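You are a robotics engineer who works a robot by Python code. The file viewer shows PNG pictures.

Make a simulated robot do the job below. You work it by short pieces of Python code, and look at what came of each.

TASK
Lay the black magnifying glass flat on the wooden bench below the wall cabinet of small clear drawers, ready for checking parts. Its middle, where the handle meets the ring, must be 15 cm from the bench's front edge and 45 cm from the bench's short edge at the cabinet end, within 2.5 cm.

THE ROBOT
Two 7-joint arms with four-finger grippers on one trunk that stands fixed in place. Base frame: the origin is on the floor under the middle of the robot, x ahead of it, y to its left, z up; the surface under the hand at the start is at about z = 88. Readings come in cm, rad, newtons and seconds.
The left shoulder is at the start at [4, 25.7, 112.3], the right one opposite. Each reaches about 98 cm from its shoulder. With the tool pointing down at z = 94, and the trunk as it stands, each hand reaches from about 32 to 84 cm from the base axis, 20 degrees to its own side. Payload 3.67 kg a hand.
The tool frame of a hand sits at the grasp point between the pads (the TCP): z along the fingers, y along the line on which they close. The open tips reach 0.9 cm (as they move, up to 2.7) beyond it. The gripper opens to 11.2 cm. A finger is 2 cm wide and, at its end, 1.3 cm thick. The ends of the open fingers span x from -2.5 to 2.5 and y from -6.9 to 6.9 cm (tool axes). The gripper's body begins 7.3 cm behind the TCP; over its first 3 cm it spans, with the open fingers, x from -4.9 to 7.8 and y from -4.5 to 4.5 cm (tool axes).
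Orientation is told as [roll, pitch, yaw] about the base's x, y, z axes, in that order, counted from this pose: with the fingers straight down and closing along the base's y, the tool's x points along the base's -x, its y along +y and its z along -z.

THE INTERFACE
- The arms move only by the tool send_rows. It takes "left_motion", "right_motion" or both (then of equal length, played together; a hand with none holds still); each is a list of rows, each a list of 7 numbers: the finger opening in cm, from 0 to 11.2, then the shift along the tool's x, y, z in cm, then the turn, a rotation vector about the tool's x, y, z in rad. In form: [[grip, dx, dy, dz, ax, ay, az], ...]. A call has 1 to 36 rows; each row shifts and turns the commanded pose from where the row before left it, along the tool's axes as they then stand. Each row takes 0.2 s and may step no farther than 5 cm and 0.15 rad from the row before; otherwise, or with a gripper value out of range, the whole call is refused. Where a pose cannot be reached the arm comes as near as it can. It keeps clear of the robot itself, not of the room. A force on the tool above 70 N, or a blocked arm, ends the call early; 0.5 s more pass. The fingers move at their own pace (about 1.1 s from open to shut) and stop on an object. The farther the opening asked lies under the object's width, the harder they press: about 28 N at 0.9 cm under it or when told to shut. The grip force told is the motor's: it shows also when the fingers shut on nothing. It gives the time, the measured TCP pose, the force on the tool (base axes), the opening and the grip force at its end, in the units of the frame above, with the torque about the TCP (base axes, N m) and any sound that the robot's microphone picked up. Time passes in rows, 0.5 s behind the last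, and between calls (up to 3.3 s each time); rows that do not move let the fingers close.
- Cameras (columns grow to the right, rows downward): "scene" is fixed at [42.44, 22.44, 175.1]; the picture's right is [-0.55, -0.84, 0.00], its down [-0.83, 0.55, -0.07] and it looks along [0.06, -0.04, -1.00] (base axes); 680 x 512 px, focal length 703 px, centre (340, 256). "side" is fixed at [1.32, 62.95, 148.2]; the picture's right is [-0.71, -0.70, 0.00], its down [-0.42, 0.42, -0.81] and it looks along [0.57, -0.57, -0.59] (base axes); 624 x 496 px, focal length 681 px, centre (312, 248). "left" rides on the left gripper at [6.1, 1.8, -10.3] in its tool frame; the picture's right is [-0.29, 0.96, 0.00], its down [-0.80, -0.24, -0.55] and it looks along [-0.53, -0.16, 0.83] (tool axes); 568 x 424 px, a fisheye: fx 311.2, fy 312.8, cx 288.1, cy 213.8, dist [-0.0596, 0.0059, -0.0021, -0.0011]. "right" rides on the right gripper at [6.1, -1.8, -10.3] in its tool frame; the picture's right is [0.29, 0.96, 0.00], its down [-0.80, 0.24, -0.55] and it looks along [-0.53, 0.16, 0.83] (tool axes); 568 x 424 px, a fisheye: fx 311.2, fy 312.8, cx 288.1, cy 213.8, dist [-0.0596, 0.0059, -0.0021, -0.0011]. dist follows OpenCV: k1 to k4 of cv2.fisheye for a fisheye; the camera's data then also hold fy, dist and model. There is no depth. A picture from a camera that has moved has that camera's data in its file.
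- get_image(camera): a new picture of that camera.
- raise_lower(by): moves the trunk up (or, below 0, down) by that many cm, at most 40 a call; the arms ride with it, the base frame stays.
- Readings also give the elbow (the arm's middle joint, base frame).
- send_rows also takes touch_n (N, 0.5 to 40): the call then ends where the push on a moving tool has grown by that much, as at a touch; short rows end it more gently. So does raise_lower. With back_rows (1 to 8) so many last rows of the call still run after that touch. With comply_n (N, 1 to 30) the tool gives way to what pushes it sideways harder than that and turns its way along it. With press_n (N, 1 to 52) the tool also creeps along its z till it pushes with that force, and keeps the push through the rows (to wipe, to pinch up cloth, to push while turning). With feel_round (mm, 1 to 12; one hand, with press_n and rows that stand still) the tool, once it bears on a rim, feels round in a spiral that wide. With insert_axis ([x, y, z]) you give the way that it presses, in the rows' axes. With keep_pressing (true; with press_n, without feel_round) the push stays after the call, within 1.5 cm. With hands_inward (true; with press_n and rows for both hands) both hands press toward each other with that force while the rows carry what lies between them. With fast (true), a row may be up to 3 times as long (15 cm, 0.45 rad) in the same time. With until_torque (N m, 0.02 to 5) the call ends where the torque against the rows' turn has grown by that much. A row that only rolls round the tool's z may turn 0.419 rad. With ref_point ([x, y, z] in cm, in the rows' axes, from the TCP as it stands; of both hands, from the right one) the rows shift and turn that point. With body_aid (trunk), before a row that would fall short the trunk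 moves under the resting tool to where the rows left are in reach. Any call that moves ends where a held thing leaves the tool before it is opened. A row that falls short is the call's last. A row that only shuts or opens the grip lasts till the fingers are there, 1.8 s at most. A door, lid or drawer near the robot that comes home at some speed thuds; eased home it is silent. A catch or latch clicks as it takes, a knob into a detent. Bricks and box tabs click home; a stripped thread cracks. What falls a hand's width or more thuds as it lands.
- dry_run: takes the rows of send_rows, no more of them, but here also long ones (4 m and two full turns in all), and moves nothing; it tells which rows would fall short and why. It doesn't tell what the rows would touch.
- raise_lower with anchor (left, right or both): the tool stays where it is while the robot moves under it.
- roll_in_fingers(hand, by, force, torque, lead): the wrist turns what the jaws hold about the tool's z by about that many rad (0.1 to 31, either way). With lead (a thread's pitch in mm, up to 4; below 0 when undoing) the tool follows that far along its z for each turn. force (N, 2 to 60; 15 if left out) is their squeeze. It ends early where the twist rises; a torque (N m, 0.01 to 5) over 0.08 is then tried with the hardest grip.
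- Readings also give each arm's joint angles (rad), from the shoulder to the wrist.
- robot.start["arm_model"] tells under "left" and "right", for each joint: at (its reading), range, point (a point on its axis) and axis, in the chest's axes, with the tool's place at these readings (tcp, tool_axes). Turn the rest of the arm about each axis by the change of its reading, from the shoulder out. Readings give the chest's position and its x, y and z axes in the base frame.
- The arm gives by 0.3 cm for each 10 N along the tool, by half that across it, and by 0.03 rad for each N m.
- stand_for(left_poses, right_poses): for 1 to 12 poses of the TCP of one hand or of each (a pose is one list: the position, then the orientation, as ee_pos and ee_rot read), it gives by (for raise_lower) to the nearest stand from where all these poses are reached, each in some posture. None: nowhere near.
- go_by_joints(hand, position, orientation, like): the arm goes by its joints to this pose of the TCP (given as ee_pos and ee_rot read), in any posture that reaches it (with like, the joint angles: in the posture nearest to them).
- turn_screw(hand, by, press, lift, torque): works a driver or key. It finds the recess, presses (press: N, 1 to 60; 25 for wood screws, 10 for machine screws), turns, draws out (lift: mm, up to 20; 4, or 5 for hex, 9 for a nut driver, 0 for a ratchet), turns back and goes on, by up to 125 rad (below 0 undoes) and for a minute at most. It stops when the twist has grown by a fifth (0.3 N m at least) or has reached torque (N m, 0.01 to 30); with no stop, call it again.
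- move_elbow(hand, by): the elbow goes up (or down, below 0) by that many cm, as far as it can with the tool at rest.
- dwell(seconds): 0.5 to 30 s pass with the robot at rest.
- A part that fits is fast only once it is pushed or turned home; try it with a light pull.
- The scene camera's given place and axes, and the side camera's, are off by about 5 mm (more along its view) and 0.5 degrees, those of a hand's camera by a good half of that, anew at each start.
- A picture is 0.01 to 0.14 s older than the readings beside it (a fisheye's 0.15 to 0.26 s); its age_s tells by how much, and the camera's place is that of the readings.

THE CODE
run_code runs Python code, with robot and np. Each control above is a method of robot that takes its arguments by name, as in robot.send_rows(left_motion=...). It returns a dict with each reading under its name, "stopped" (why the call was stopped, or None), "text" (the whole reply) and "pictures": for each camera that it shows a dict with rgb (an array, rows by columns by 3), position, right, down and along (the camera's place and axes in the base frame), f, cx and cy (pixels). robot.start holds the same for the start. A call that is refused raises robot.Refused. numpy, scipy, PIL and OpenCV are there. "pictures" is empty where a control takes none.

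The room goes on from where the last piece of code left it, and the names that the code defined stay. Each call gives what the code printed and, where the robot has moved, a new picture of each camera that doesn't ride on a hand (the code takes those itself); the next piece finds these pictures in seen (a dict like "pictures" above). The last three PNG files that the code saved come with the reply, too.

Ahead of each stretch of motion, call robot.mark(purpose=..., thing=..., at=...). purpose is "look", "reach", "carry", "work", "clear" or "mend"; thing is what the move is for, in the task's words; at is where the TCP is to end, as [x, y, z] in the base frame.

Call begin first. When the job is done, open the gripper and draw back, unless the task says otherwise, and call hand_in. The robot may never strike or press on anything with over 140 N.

Request:
begin()

```text
The code runs in /workdir/runs/start0.
t: 0.0
left_ee_pos: [44.05, 53.85, 109.51]
left_ee_rot: [0.0, 0.003, 0.001]
left_force: [-0.9, 0.2, 0.1]
left_moment: [0.02, 0.0, -0.01]
left_gripper_width: 11.19
left_grasp_force: 0.1
left_joint angles: [0.218, 1.861, 0.051, 1.785, 1.909, -1.768, 0.223]
left_elbow: [5.17, 59.06, 122.94]
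right_ee_pos: [50.5, 3.02, 109.93]
right_ee_rot: [0.0, 0.002, -0.001]
right_force: [-0.2, -0.9, -0.5]
right_moment: [0.0, 0.03, 0.02]
right_gripper_width: 11.21
right_grasp_force: 0.1
right_joint angles: [1.613, 0.253, -1.138, 1.571, 1.613, -2.012, 1.335]
right_elbow: [38.55, -31.52, 115.28]
trunk travel left (down, up): [-24.3, 27.1]
chest position: [0.35, 0.18, 112.21]
chest axes: [[1.0, 0.0, -0.004], [0.0, 1.0, -0.0022], [0.004, 0.0022, 1.0]]
at 0 s; pictures: scene, side
```

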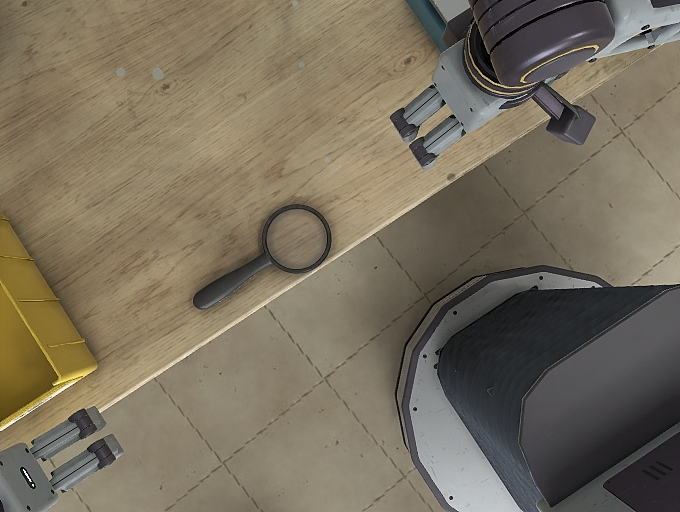

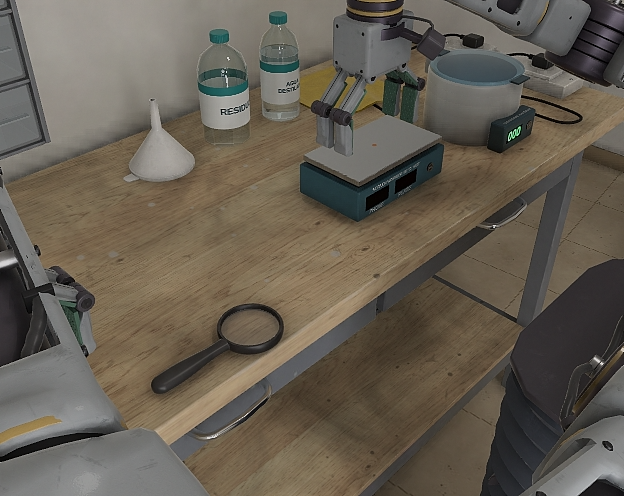

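```python
from PIL import Image
import cv2
print(robot.start.keys())
P={}
for c in ['scene','side','left','right']:
    r=robot.get_image(camera=c)
    p=r['pictures'][c]; P[c]=p
    print(c,{k:v for k,v in p.items() if k!='rgb'})
def save(p,name,s=2):
    im=Image.fromarray(np.asarray(p['rgb']).astype(np.uint8))
    im.resize((im.width*s,im.height*s),Image.LANCZOS).save(name)
save(P['scene'],'scene0.png');save(P['side'],'side0.png');save(P['left'],'left0.png');save(P['right'],'right0.png')
print(robot.start['arm_model'])
```

```text
dict_keys(['stopped', 'text', 't', 'left_ee_pos', 'left_ee_rot', 'left_force', 'left_moment', 'left_gripper_width', 'left_grasp_force', 'left_joint angles', 'left_elbow', 'right_ee_pos', 'right_ee_rot', 'right_force', 'right_moment', 'right_gripper_width', 'right_grasp_force', 'right_joint angles', 'right_elbow', 'trunk travel left (down, up)', 'chest position', 'chest axes', 'pictures', 'arm_model'])
scene {'position': array([ 42.44,  22.44, 175.1 ]), 'right': array([-0.5498, -0.8353,  0.    ]), 'down': array([-0.8334,  0.5486, -0.0677]), 'along': array([ 0.0565, -0.0372, -0.9977]), 'f': 703.4, 'cx': 340.0, 'cy': 256.0, 'age_s': 0.114}
side {'position': array([  1.32,  62.95, 148.2 ]), 'right': array([-0.7103, -0.7039,  0.    ]), 'down': array([-0.4172,  0.421 , -0.8055]), 'along': array([ 0.567 , -0.5721, -0.5927]), 'f': 681.4, 'cx': 312.0, 'cy': 248.0, 'age_s': 0.095}
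left {'position': array([ 38.04,  55.7 , 119.58]), 'right': array([ 2.886e-01,  9.574e-01, -9.000e-04]), 'down': array([ 0.7973, -0.2398,  0.5541]), 'along': array([ 0.5302, -0.1606, -0.8325]), 'f': 311.2, 'cx': 288.1, 'cy': 213.8, 'fy': 312.8, 'dist': array([-0.0596,  0.0059, -0.0021, -0.0011]), 'model': 'fisheye', 'age_s': 0.244}
right {'position': array([ 44.63,   1.28, 120.26]), 'right': array([-2.871e-01,  9.579e-01,  1.000e-04]), 'down': array([0.7977, 0.239 , 0.5536]), 'along': array([ 0.5303,  0.159 , -0.8327]), 'f': 311.2, 'cx': 288.1, 'cy': 213.8, 'fy': 312.8, 'dist': array([-0.0596,  0.0059, -0.0021, -0.0011]), 'model': 'fisheye', 'age_s': 0.206}
{'left': {'at': [0.21869, 1.85965, 0.05027, 1.78495, 1.90974, -1.76784, 0.2234], 'range': [[-1.15192, 2.96706], [-0.40143, 2.56563], [-2.56563, 2.56563], [0.03491, 2.51327], [-2.86234, 2.86234], [-2.00713, 2.00713], [-3.00197, 3.00197]], 'point': [[3.55, 17.86, 0.15], [3.55, 25.41, 0.16], [2.88, 35.51, 3.12], [4.45, 59.03, 10.87], [17.12, 59.25, 14.52], [43.06, 53.33, 20.0], [43.1, 53.35, 14.5]], 'axis': [[0.0, -1.0, -0.0022], [0.9753, -0.0005, 0.2209], [0.0629, -0.9579, -0.28], [0.2604, 0.2866, -0.922], [-0.9548, 0.2181, -0.2018], [-0.2217, -0.9751, -0.0051], [-0.0071, -0.0036, 1.0]], 'slides': [False, False, False, False, False, False, False], 'tcp': [43.22, 53.41, -2.15], 'tool_axes': [[-1.0, 0.0002, -0.0071], [0.0002, 1.0, 0.0037], [0.0071, 0.0036, -1.0]]}, 'right': {'at': [1.61303, 0.25255, -1.1383, 1.57115, 1.61338, -2.01167, 1.33588], 'range': [[-1.15192, 2.96706], [-0.40143, 2.56563], [-2.56563, 2.56563], [0.03491, 2.51327], [-2.86234, 2.86234], [-2.00713, 2.00713], [-3.00197, 3.00197]], 'point': [[3.55, -18.36, 0.07], [3.55, -25.9, 0.05], [13.75, -28.54, 0.52], [38.21, -31.85, 3.0], [43.99, -21.43, 8.66], [49.61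, 2.43, 20.37], [49.65, 2.45, 14.87]], 'axis': [[0.0, -1.0, -0.0022], [0.0463, 0.0022, -0.9989], [0.9672, -0.25, 0.0443], [-0.1467, -0.4078, 0.9012], [0.207, 0.8782, 0.4311], [0.9727, -0.2322, 0.0061], [0.007, 0.0033, -1.0]], 'slides': [False, False, False, False, False, False, False], 'tcp': [49.77, 2.5, -1.78], 'tool_axes': [[-1.0, -0.0006, -0.007], [-0.0006, 1.0, 0.0033], [0.007, 0.0033, -1.0]]}}
at 0 s; pictures: side0.png, left0.png, right0.png
```

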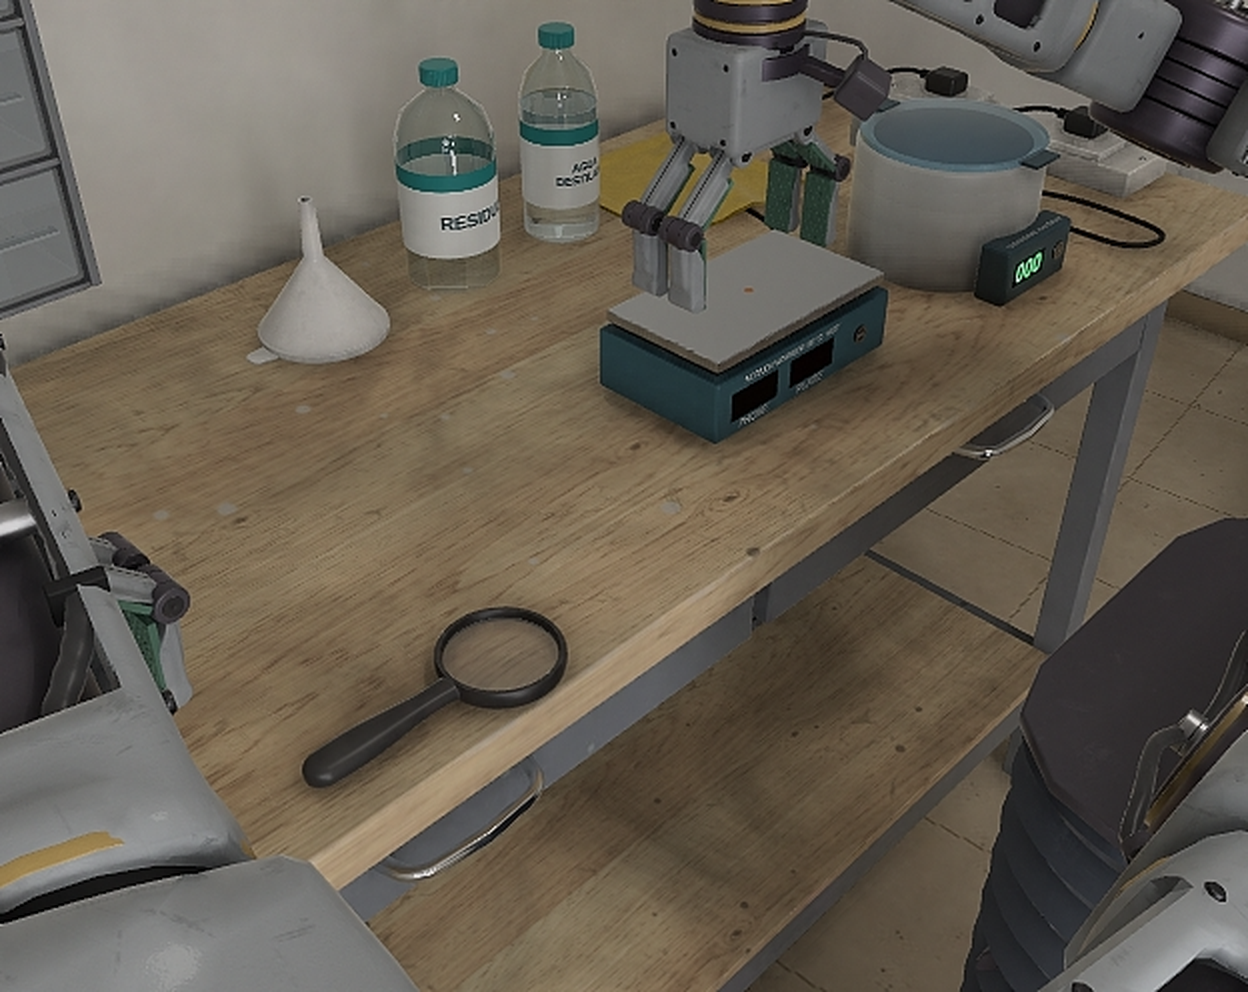

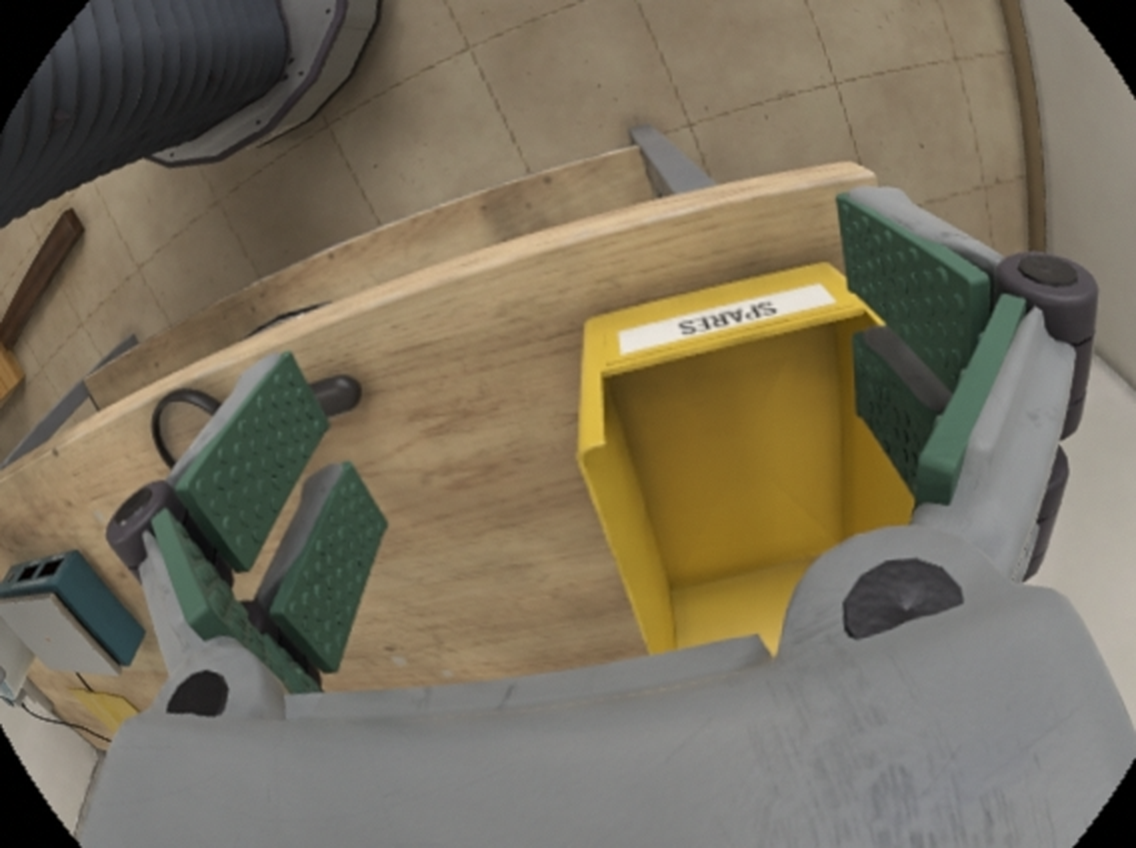

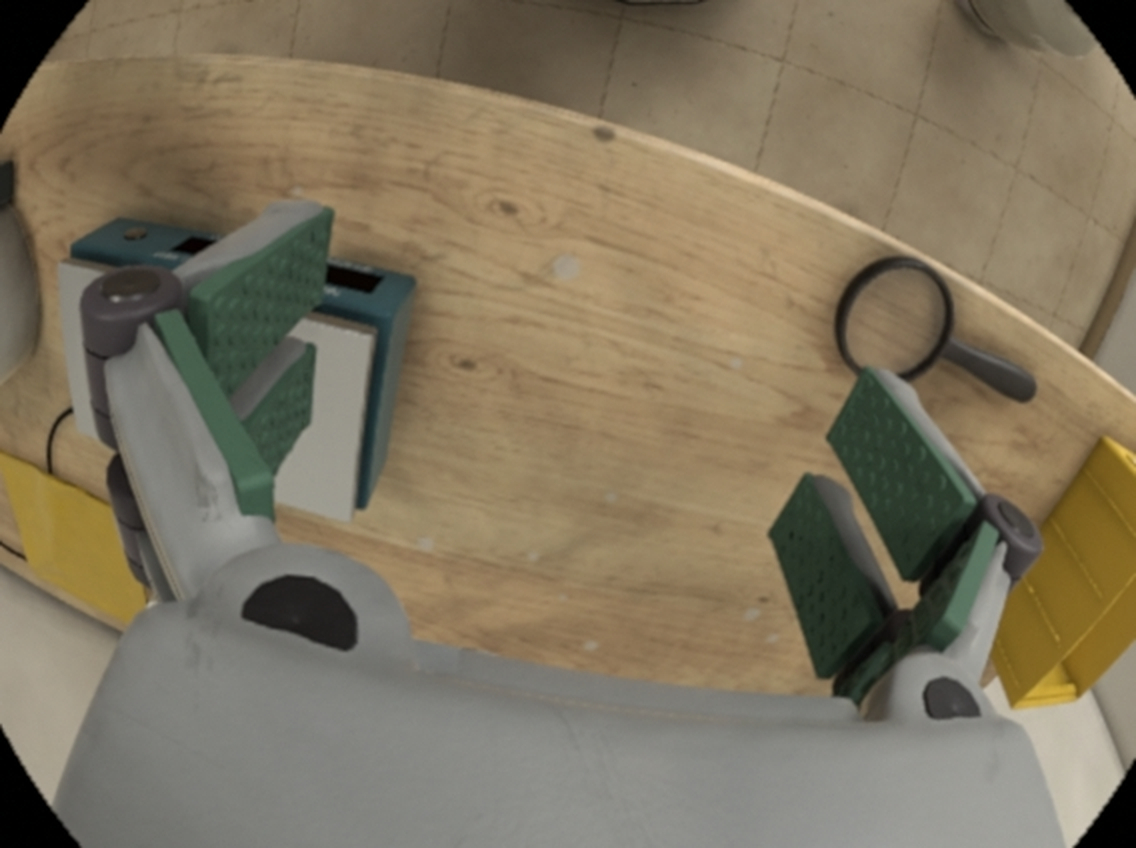

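```python
def ray(p,u,v):
    if p.get('model')=='fisheye':
        K=np.array([[p['f'],0,p['cx']],[0,p['fy'],p['cy']],[0,0,1.]])
        xd=(u-p['cx'])/p['f']; yd=(v-p['cy'])/p['fy']; td=np.hypot(xd,yd); k=p['dist']; t=td
        for _ in range(30):
            f=t*(1+k[0]*t**2+k[1]*t**4+k[2]*t**6+k[3]*t**8)-td
            df=1+3*k[0]*t**2+5*k[1]*t**4+7*k[2]*t**6+9*k[3]*t**8
            t-=f/df
        c=np.array([np.sin(t)*xd/td,np.sin(t)*yd/td,np.cos(t)])
    else:
        c=np.array([(u-p['cx'])/p['f'],(v-p['cy'])/p['f'],1.])
    d=c[0]*np.array(p['right'])+c[1]*np.array(p['down'])+c[2]*np.array(p['along'])
    return np.array(p['position'],float),d/np.linalg.norm(d)
def onz(p,u,v,z):
    o,d=ray(p,u,v); return o+d*(z-o[2])/d[2]
def proj(p,X):
    q=np.array(X,float)-p['position']; c=np.array([q@p['right'],q@p['down'],q@p['along']])
    if p.get('model')=='fisheye':
        r=np.hypot(c[0],c[1]); t=np.arctan2(r,c[2]);k=p['dist']
        td=t*(1+k[0]*t**2+k[1]*t**4+k[2]*t**6+k[3]*t**8)
        return np.array([p['cx']+p['f']*td*c[0]/r,p['cy']+p['fy']*td*c[1]/r])
    return np.array([p['cx']+p['f']*c[0]/c[2],p['cy']+p['f']*c[1]/c[2]])
def tri(obs):
    A=np.zeros((3,3));b=np.zeros(3);rs=[]
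    for p,u,v in obs:
        o,d=ray(p,u,v);M=np.eye(3)-np.outer(d,d);A+=M;b+=M@o;rs.append((o,M))
    X=np.linalg.solve(A,b)
    return X.round(2),[round(float(np.linalg.norm(M@(X-o))),2) for o,M in rs]
def crop(p,box,name,s=6):
    im=Image.fromarray(np.asarray(p['rgb']).astype(np.uint8)).crop(box)
    im.resize((im.width*s,im.height*s),Image.BICUBIC).save(name)
S,D,L,R=P['scene'],P['side'],P['left'],P['right']
print('knot edge',tri([(S,451,177),(D,376,275.5),(R,302,66.5)]))
print('knot',tri([(S,408,61),(D,317,223),(R,232.5,182)]))
print('spot',tri([(S,157.5,74),(D,113,254.5),(R,376,307)]))
print('spot2',tri([(S,121,72),(D,80.5,257.5),(R,386,319)]))
print('ringc',tri([(S,297,238.5),(D,250.5,325.5),(R,447.5,159)]))
crop(S,(170,180,360,330),'c1.png',6);crop(L,(360,50,500,170),'c2.png',8);save(S,'scene0.png')
```

```text
knot edge (array([47.77,  3.06, 88.36]), [0.83, 0.3, 0.6])
knot (array([63.12, -0.77, 87.91]), [0.82, 0.21, 0.66])
spot (array([78.82, 26.39, 88.19]), [0.72, 0.35, 0.53])
spot2 (array([81.61, 30.09, 88.15]), [0.71, 0.36, 0.51])
ringc (array([51.68, 22.94, 89.26]), [0.58, 0.27, 0.43])
at 0 s; pictures: c1.png, c2.png, scene0.png
```

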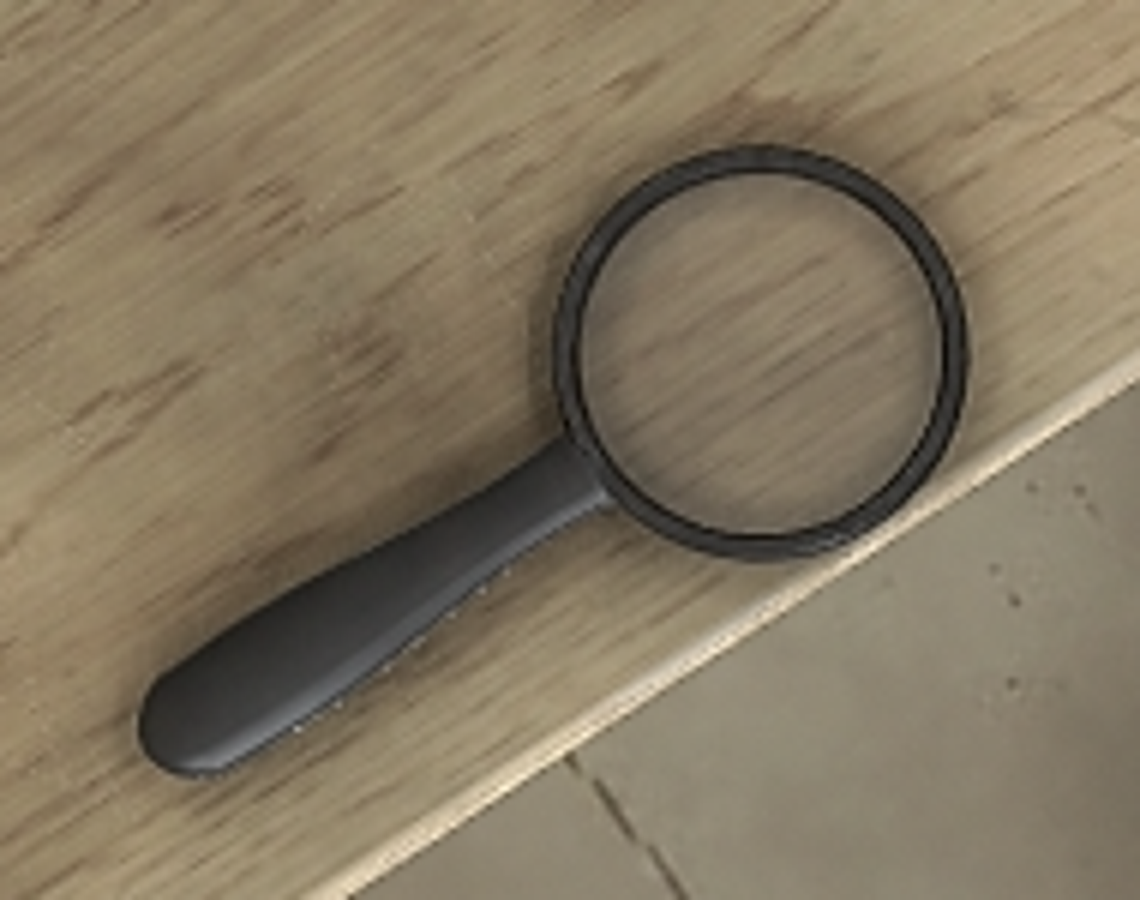

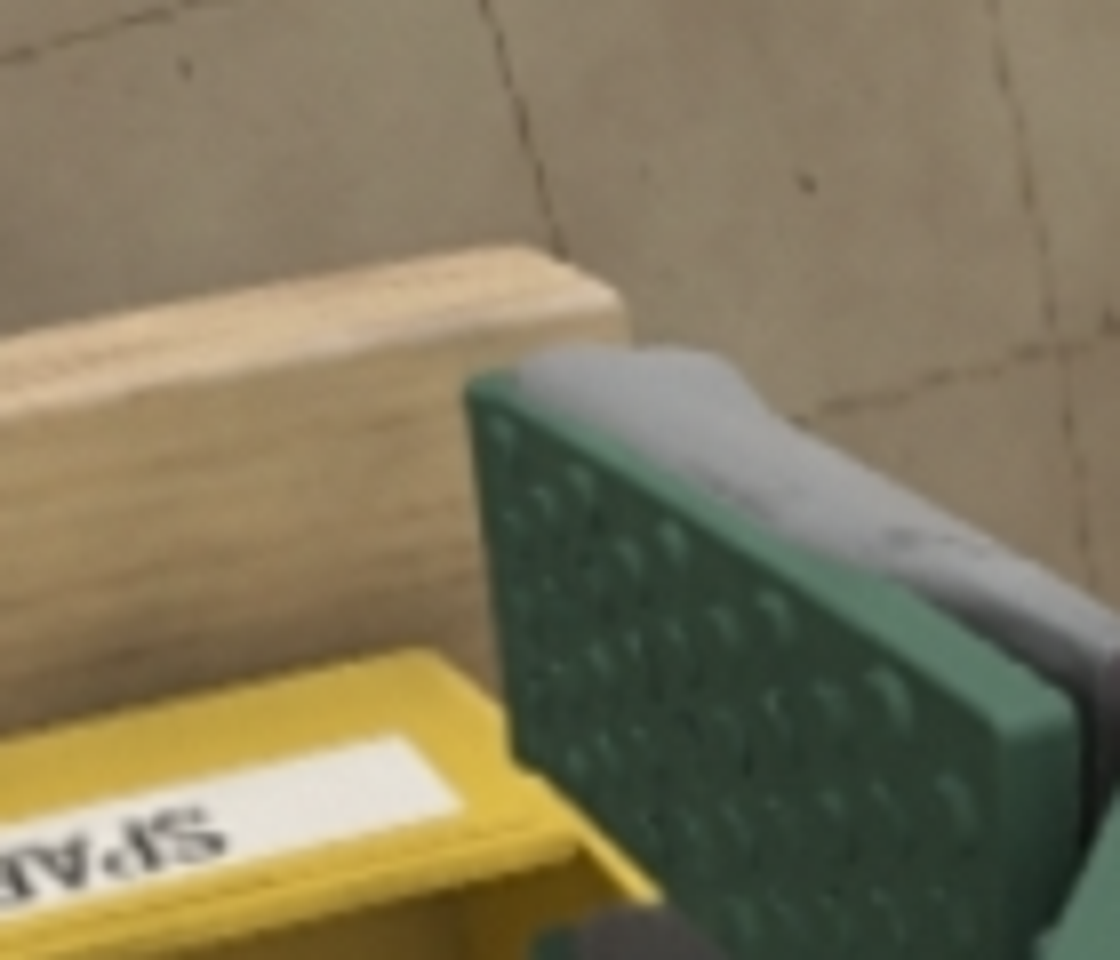

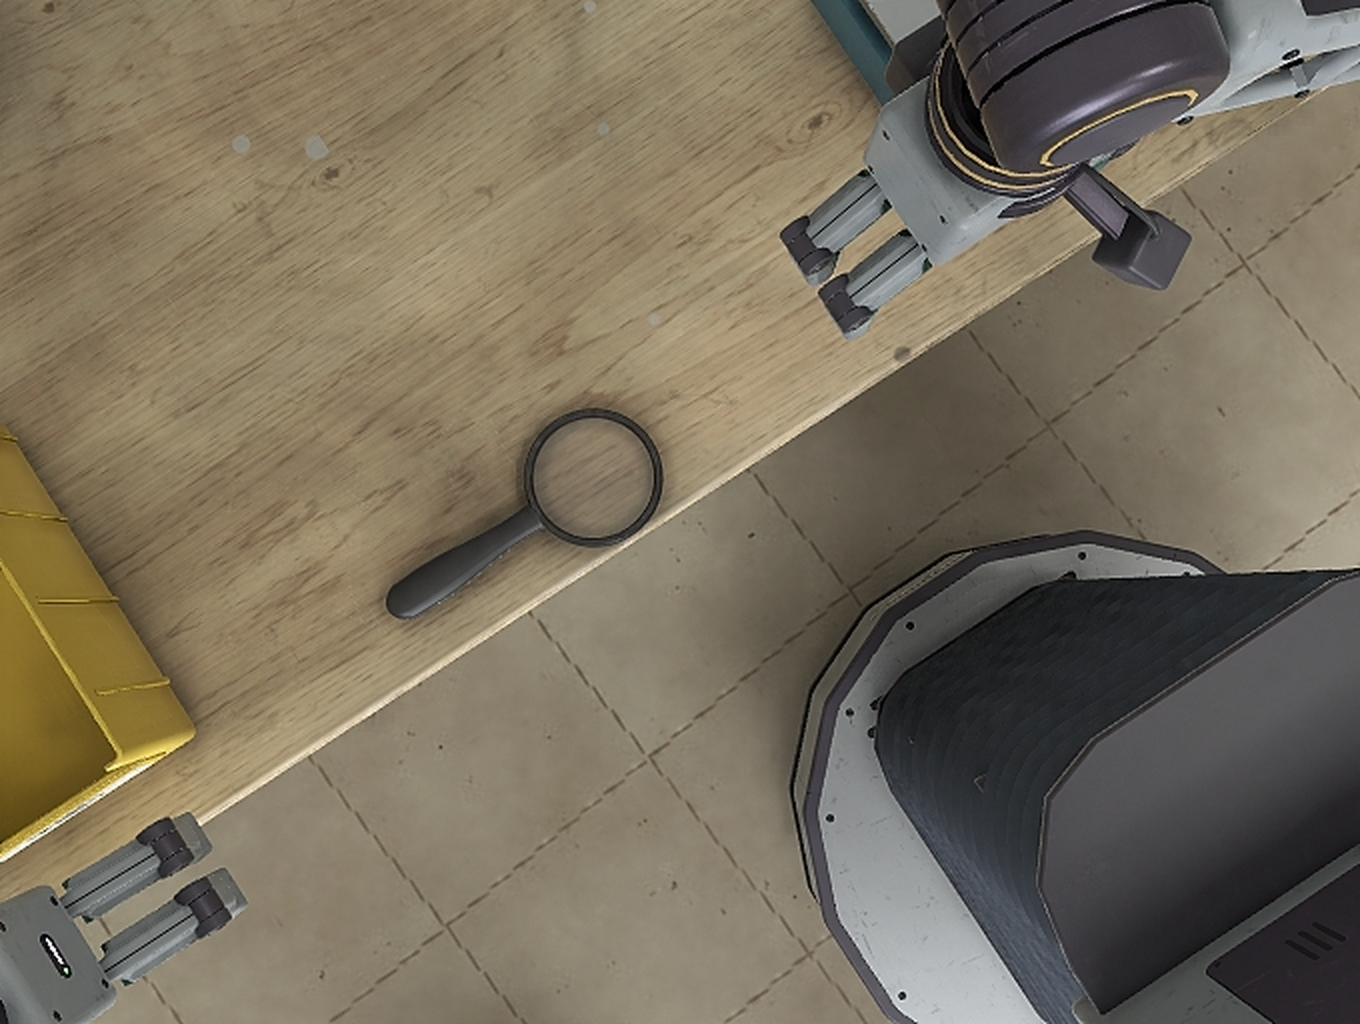

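```python
np.set_printoptions(precision=2,suppress=True)
z=88.0
print('corner L',onz(L,360+622/8,50+303/8,z), onz(L,360+630/8,50+340/8,z))
print('edge L',[onz(L,u,v,z) for u,v in [(360,50+420/8),(360+300/8,50+358/8),(250,133.5),(50,213)]])
print('edge S',[onz(S,u/2,v/2,z) for u,v in [(205,815),(530,604),(750,464),(970,321)]])
print('edge D',[onz(D,u/2,v/2,z) for u,v in [(312,860),(570,680),(760,560),(1100,320)]])
print('edge R',[onz(R,u/2,v/2,z) for u,v in [(1130,398),(900,245),(760,177),(440,82),(200,55)]])
for n,(u,v),zz in [('junction',(170+588/6,180+468/6),89),('tip',(170+148/6,180+752/6),89),('ring c',(170+762/6,180+352/6),89.3)]:
    print(n,onz(S,u,v,zz))
print('R junction',onz(R,473,174,89),'tip',onz(R,517,195,89), 'ringc',onz(R,447.5,159,89))
print('D junction',onz(D,226,344,89),'tip',onz(D,153,388,89), 'ringc',onz(D,250.5,327,89))
print('L tip',onz(L,180,195,89))
def ortho(p,z,x0=35,x1=95,y0=-10,y1=90,s=12):
    xs=np.arange(x1,x0,-1/s); ys=np.arange(y1,y0,-1/s)
    Y,X=np.meshgrid(ys,xs); Q=np.stack([X,Y,np.full_like(X,z)],-1)-p['position']
    c0,c1,c2=Q@p['right'],Q@p['down'],Q@p['along']
    if p.get('model')=='fisheye':
        r=np.hypot(c0,c1);t=np.arctan2(r,c2);k=p['dist'];td=t*(1+k[0]*t**2+k[1]*t**4+k[2]*t**6+k[3]*t**8)
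        u=p['cx']+p['f']*td*c0/r;v=p['cy']+p['fy']*td*c1/r
    else:
        u=p['cx']+p['f']*c0/c2;v=p['cy']+p['f']*c1/c2
    im=cv2.remap(np.asarray(p['rgb']).astype(np.uint8),(u-.5).astype(np.float32),(v-.5).astype(np.float32),cv2.INTER_CUBIC)
    for x in range(int(np.ceil(x0/5)*5),int(x1)+1,5):
        r_=int((x1-x)*s); 
        if x%10==0: cv2.line(im,(0,r_),(im.shape[1],r_),(0,255,255),1)
        cv2.putText(im,str(x),(2,r_-2),0,.45,(255,0,0),1)
    for y in range(int(np.ceil(y0/5)*5),int(y1)+1,5):
        c_=int((y1-y)*s); 
        if y%10==0: cv2.line(im,(c_,0),(c_,im.shape[0]),(0,255,255),1)
        cv2.putText(im,str(y),(c_+2,12),0,.45,(255,0,0),1)
    return im
for n,p in [('S',S),('L',L),('R',R)]:
    Image.fromarray(ortho(p,88)).save(f'o{n}.png')
```

```text
corner L [47.03 70.18 88.  ] [47.58 70.22 88.  ]
edge L [array([46.99, 60.83, 88.  ]), array([47.  , 65.13, 88.  ]), array([47.14, 48.67, 88.  ]), array([46.91, 12.77, 88.  ])]
edge S [array([47.83, 53.67, 88.  ]), array([47.71, 30.07, 88.  ]), array([47.48, 13.91, 88.  ]), array([47.4 , -2.57, 88.  ])]
edge D [array([47.39, 40.71, 88.  ]), array([47.56, 21.12, 88.  ]), array([46.82,  3.51, 88.  ]), array([ 47.24, -44.51,  88.  ])]
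edge R [array([47.65, 54.72, 88.  ]), array([47.25, 22.14, 88.  ]), array([47.05, 12.25, 88.  ]), array([47.03, -5.24, 88.  ]), array([ 46.92, -20.55,  88.  ])]
junction [51.97 26.74 89.  ]
tip [52.03 37.37 89.  ]
ring c [51.97 22.47 89.3 ]
R junction [51.79 28.38 89.  ] tip [51.57 38.9  89.  ] ringc [51.42 23.45 89.  ]
D junction [51.44 27.41 89.  ] tip [51.84 37.86 89.  ] ringc [51.6  23.28 89.  ]
L tip [51.24 38.23 89.  ]
at 0 s; pictures: oS.png, oL.png, oR.png
```

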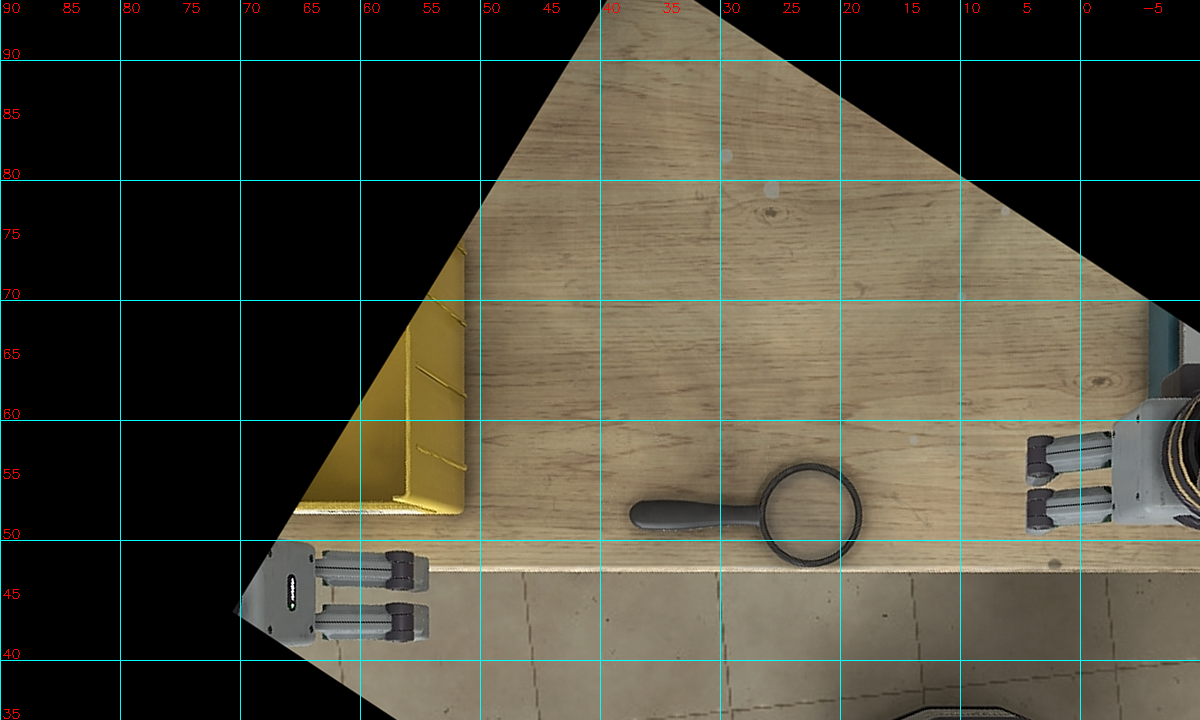

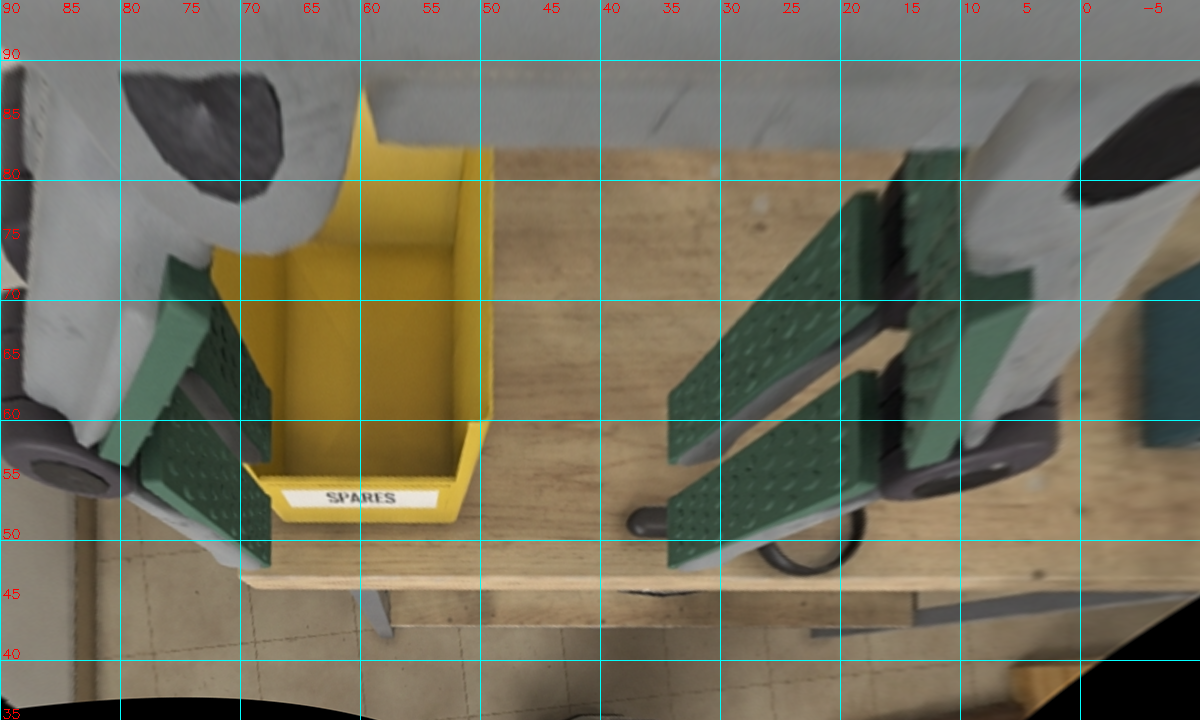

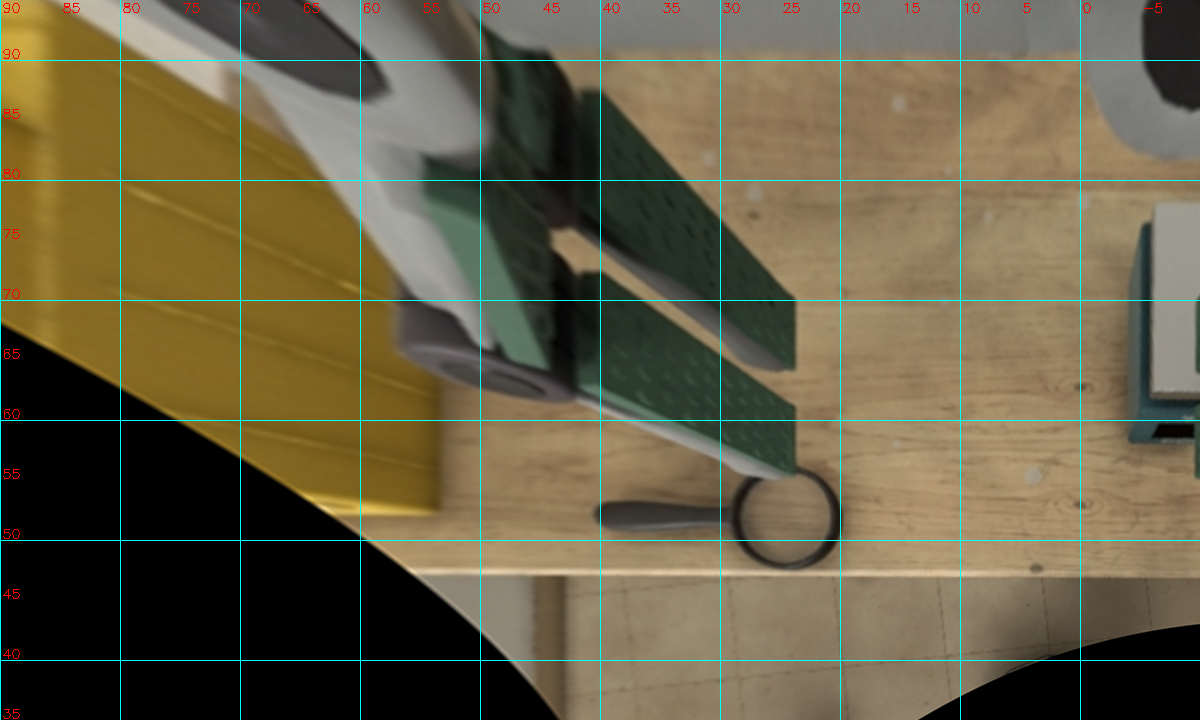

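```python
from scipy.spatial.transform import Rotation as Rot, Slerp
from scipy.interpolate import CubicSpline
print('back edge',onz(D,10,182,88),onz(D,190,112,88))
xb=onz(D,10,182,88)[0]
o,d=ray(D,50,142)
for xx in (xb,xb-8,xb-15): print('cabinet corner',o+d*(xx-o[0])/d[0])
print('far end',onz(D,600,90,88),onz(D,622,99,88))
R0=np.diag([-1.,1,-1])
def Rm(rpy): return Rot.from_euler('xyz',rpy).as_matrix()@R0
def rows_from(p0,R_0,poses):
    rows=[];p=np.array(p0,float);Rc=R_0
    for g,q,Rq in poses:
        dp=Rc.T@(np.array(q)-p); dr=Rot.from_matrix(Rc.T@Rq).as_rotvec()
        rows.append([float(g),*map(float,dp),*map(float,dr)]);p=np.array(q,float);Rc=Rq
    return rows
def ease(n,a=0.25):
    t=(np.arange(n)+.5)/n; v=np.minimum(1,np.minimum(t,1-t)/a); return np.cumsum(v)/v.sum()
def bez(pts,s):
    pts=[np.array(p,float) for p in pts]
    while len(pts)>1: pts=[a*(1-s)+b*s for a,b in zip(pts,pts[1:])]
    return pts[0]
def path(st,ctrl,rpy,g0,g1,n):
    p0=np.array(st['left_ee_pos']);Ra=Rm(st['left_ee_rot']);Rb=Rm(rpy)
    sl=Slerp([0,1],Rot.from_matrix([Ra,Rb]))
    return rows_from(p0,Ra,[(g0+(g1-g0)*s,bez([p0]+ctrl,s),sl(min(s,1)).as_matrix()) for s in ease(n)])
st=robot.start
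for yaw in (-np.pi/2,np.pi/2):
    rows=path(st,[[51.5,32.5,106],[51.5,32.5,98]],[0,0,yaw],11.2,6,15)
    ex=rows_from([51.5,32.5,98],Rm([0,0,yaw]),[(6,q,Rm([0,0,yaw])) for q in ([51.5,32.5,91],[51.5,32.5,95],[62.1,30.3,95],[62.1,30.3,91],[60,33,106])])
    print(np.abs(np.array(rows)[:,1:]).max(0))
    print(robot.dry_run(left_motion=rows+ex)['text'])
crop(D,(140,290,300,405),'c1.png',7);crop(R,(405,115,535,215),'c2.png',8)
```

```text
back edge [109.19  27.75  88.  ] [109.68 -10.93  88.  ]
cabinet corner [109.19  19.21  92.49]
cabinet corner [101.19  22.46  96.62]
cabinet corner [ 94.19  25.3  100.24]
far end [ 55.23 -80.49  88.  ] [ 49.74 -79.31  88.  ]
[1.9  2.8  1.23 0.   0.   0.14]
every row is in reach
[0.82 3.15 1.23 0.   0.   0.14]
every row is in reach
at 0 s; pictures: scene, side, c1.png, c2.png
```

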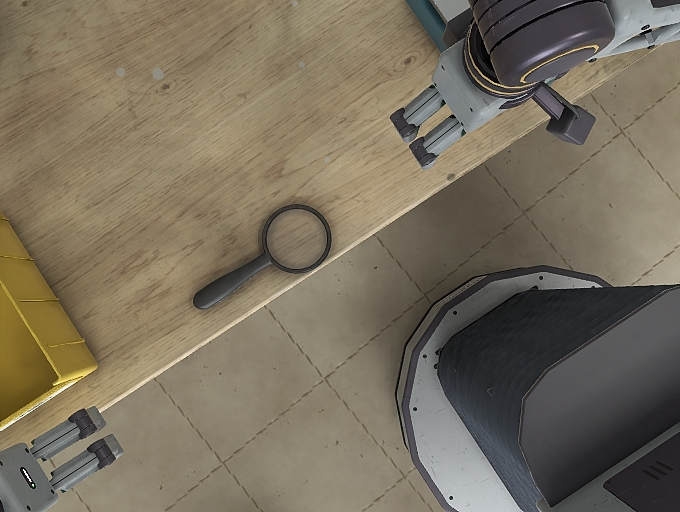

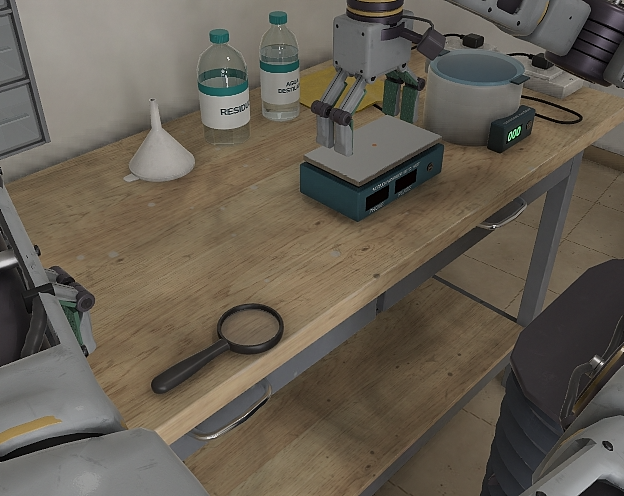

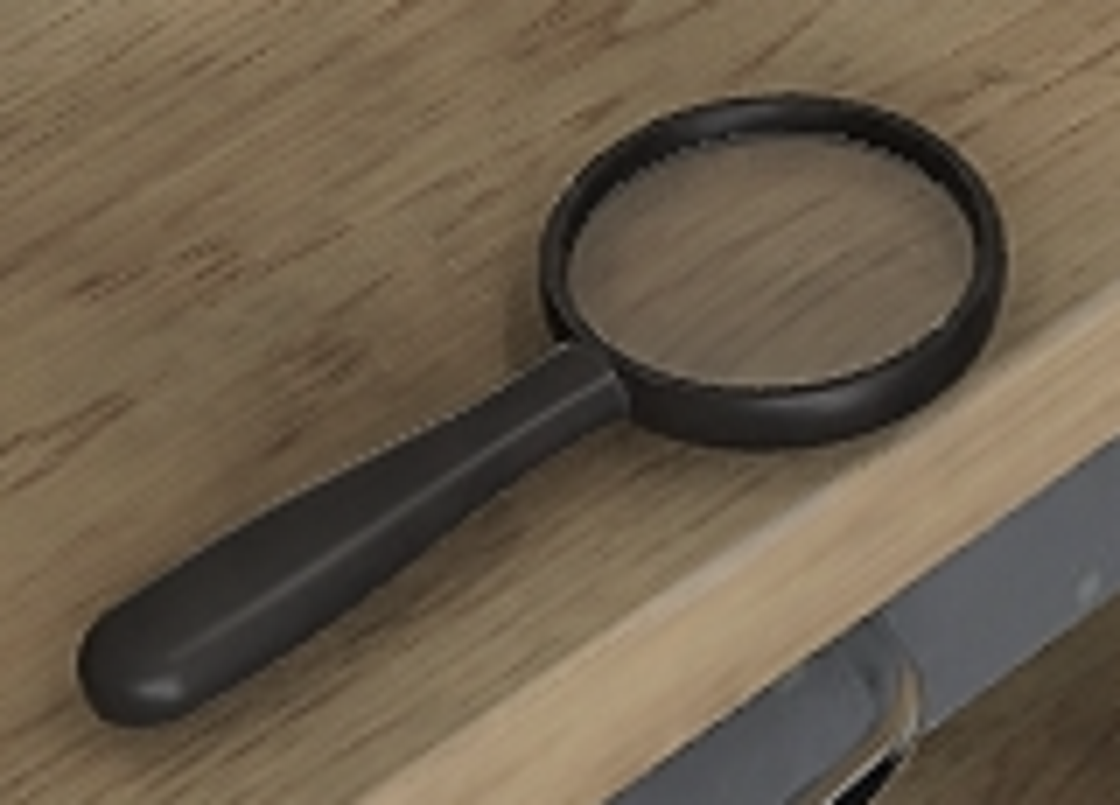

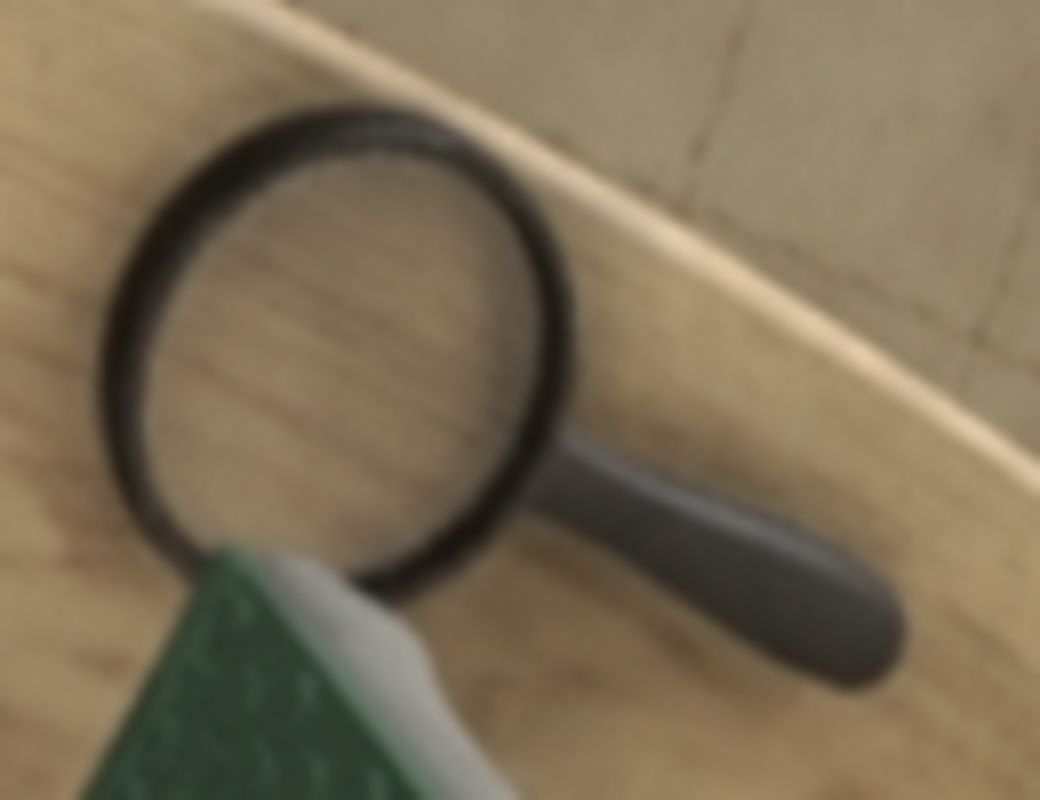

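```python
robot.mark(purpose='reach',thing='black magnifying glass',at=[51.5,32.5,91.0])
rows=path(st,[[51.5,32.5,106],[51.5,32.5,96.5]],[0,0,-np.pi/2],11.2,5,15)
st=robot.send_rows(left_motion=rows);print(st['text'])
L1=robot.get_image(camera='left')['pictures']['left']
save(L1,'left1.png');Image.fromarray(ortho(L1,88,40,70,10,50,30)).save('oL.png')
```

```text
t: 4.0
left_ee_pos: [51.23, 32.45, 96.54]
left_ee_rot: [0.005, -0.007, -1.569]
left_force: [0.4, -0.3, 0.0]
left_moment: [0.03, -0.01, 0.02]
left_gripper_width: 5.0
left_grasp_force: 0.0
left_joint angles: [-0.595, 2.162, 0.576, 1.953, 1.988, -1.297, -0.909]
left_elbow: [18.05, 53.53, 128.11]
right_ee_pos: [50.51, 3.01, 109.91]
right_ee_rot: [0.0, 0.002, -0.001]
right_force: [1.1, -0.2, -0.2]
right_moment: [0.02, 0.01, 0.0]
right_gripper_width: 11.21
right_grasp_force: 0.0
right_joint angles: [1.614, 0.251, -1.138, 1.571, 1.614, -2.012, 1.337]
right_elbow: [38.7, -31.68, 114.94]
left joints allow a turn about the tool's z of: [2.094, -4.014]
trunk travel left (down, up): [-24.3, 27.1]
chest position: [0.5, 0.26, 112.18]
chest axes: [[1.0, 0.0, -0.0046], [0.0, 1.0, -0.0015], [0.0046, 0.0015, 1.0]]
at 4 s; pictures: scene, side, left1.png, oL.png
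```

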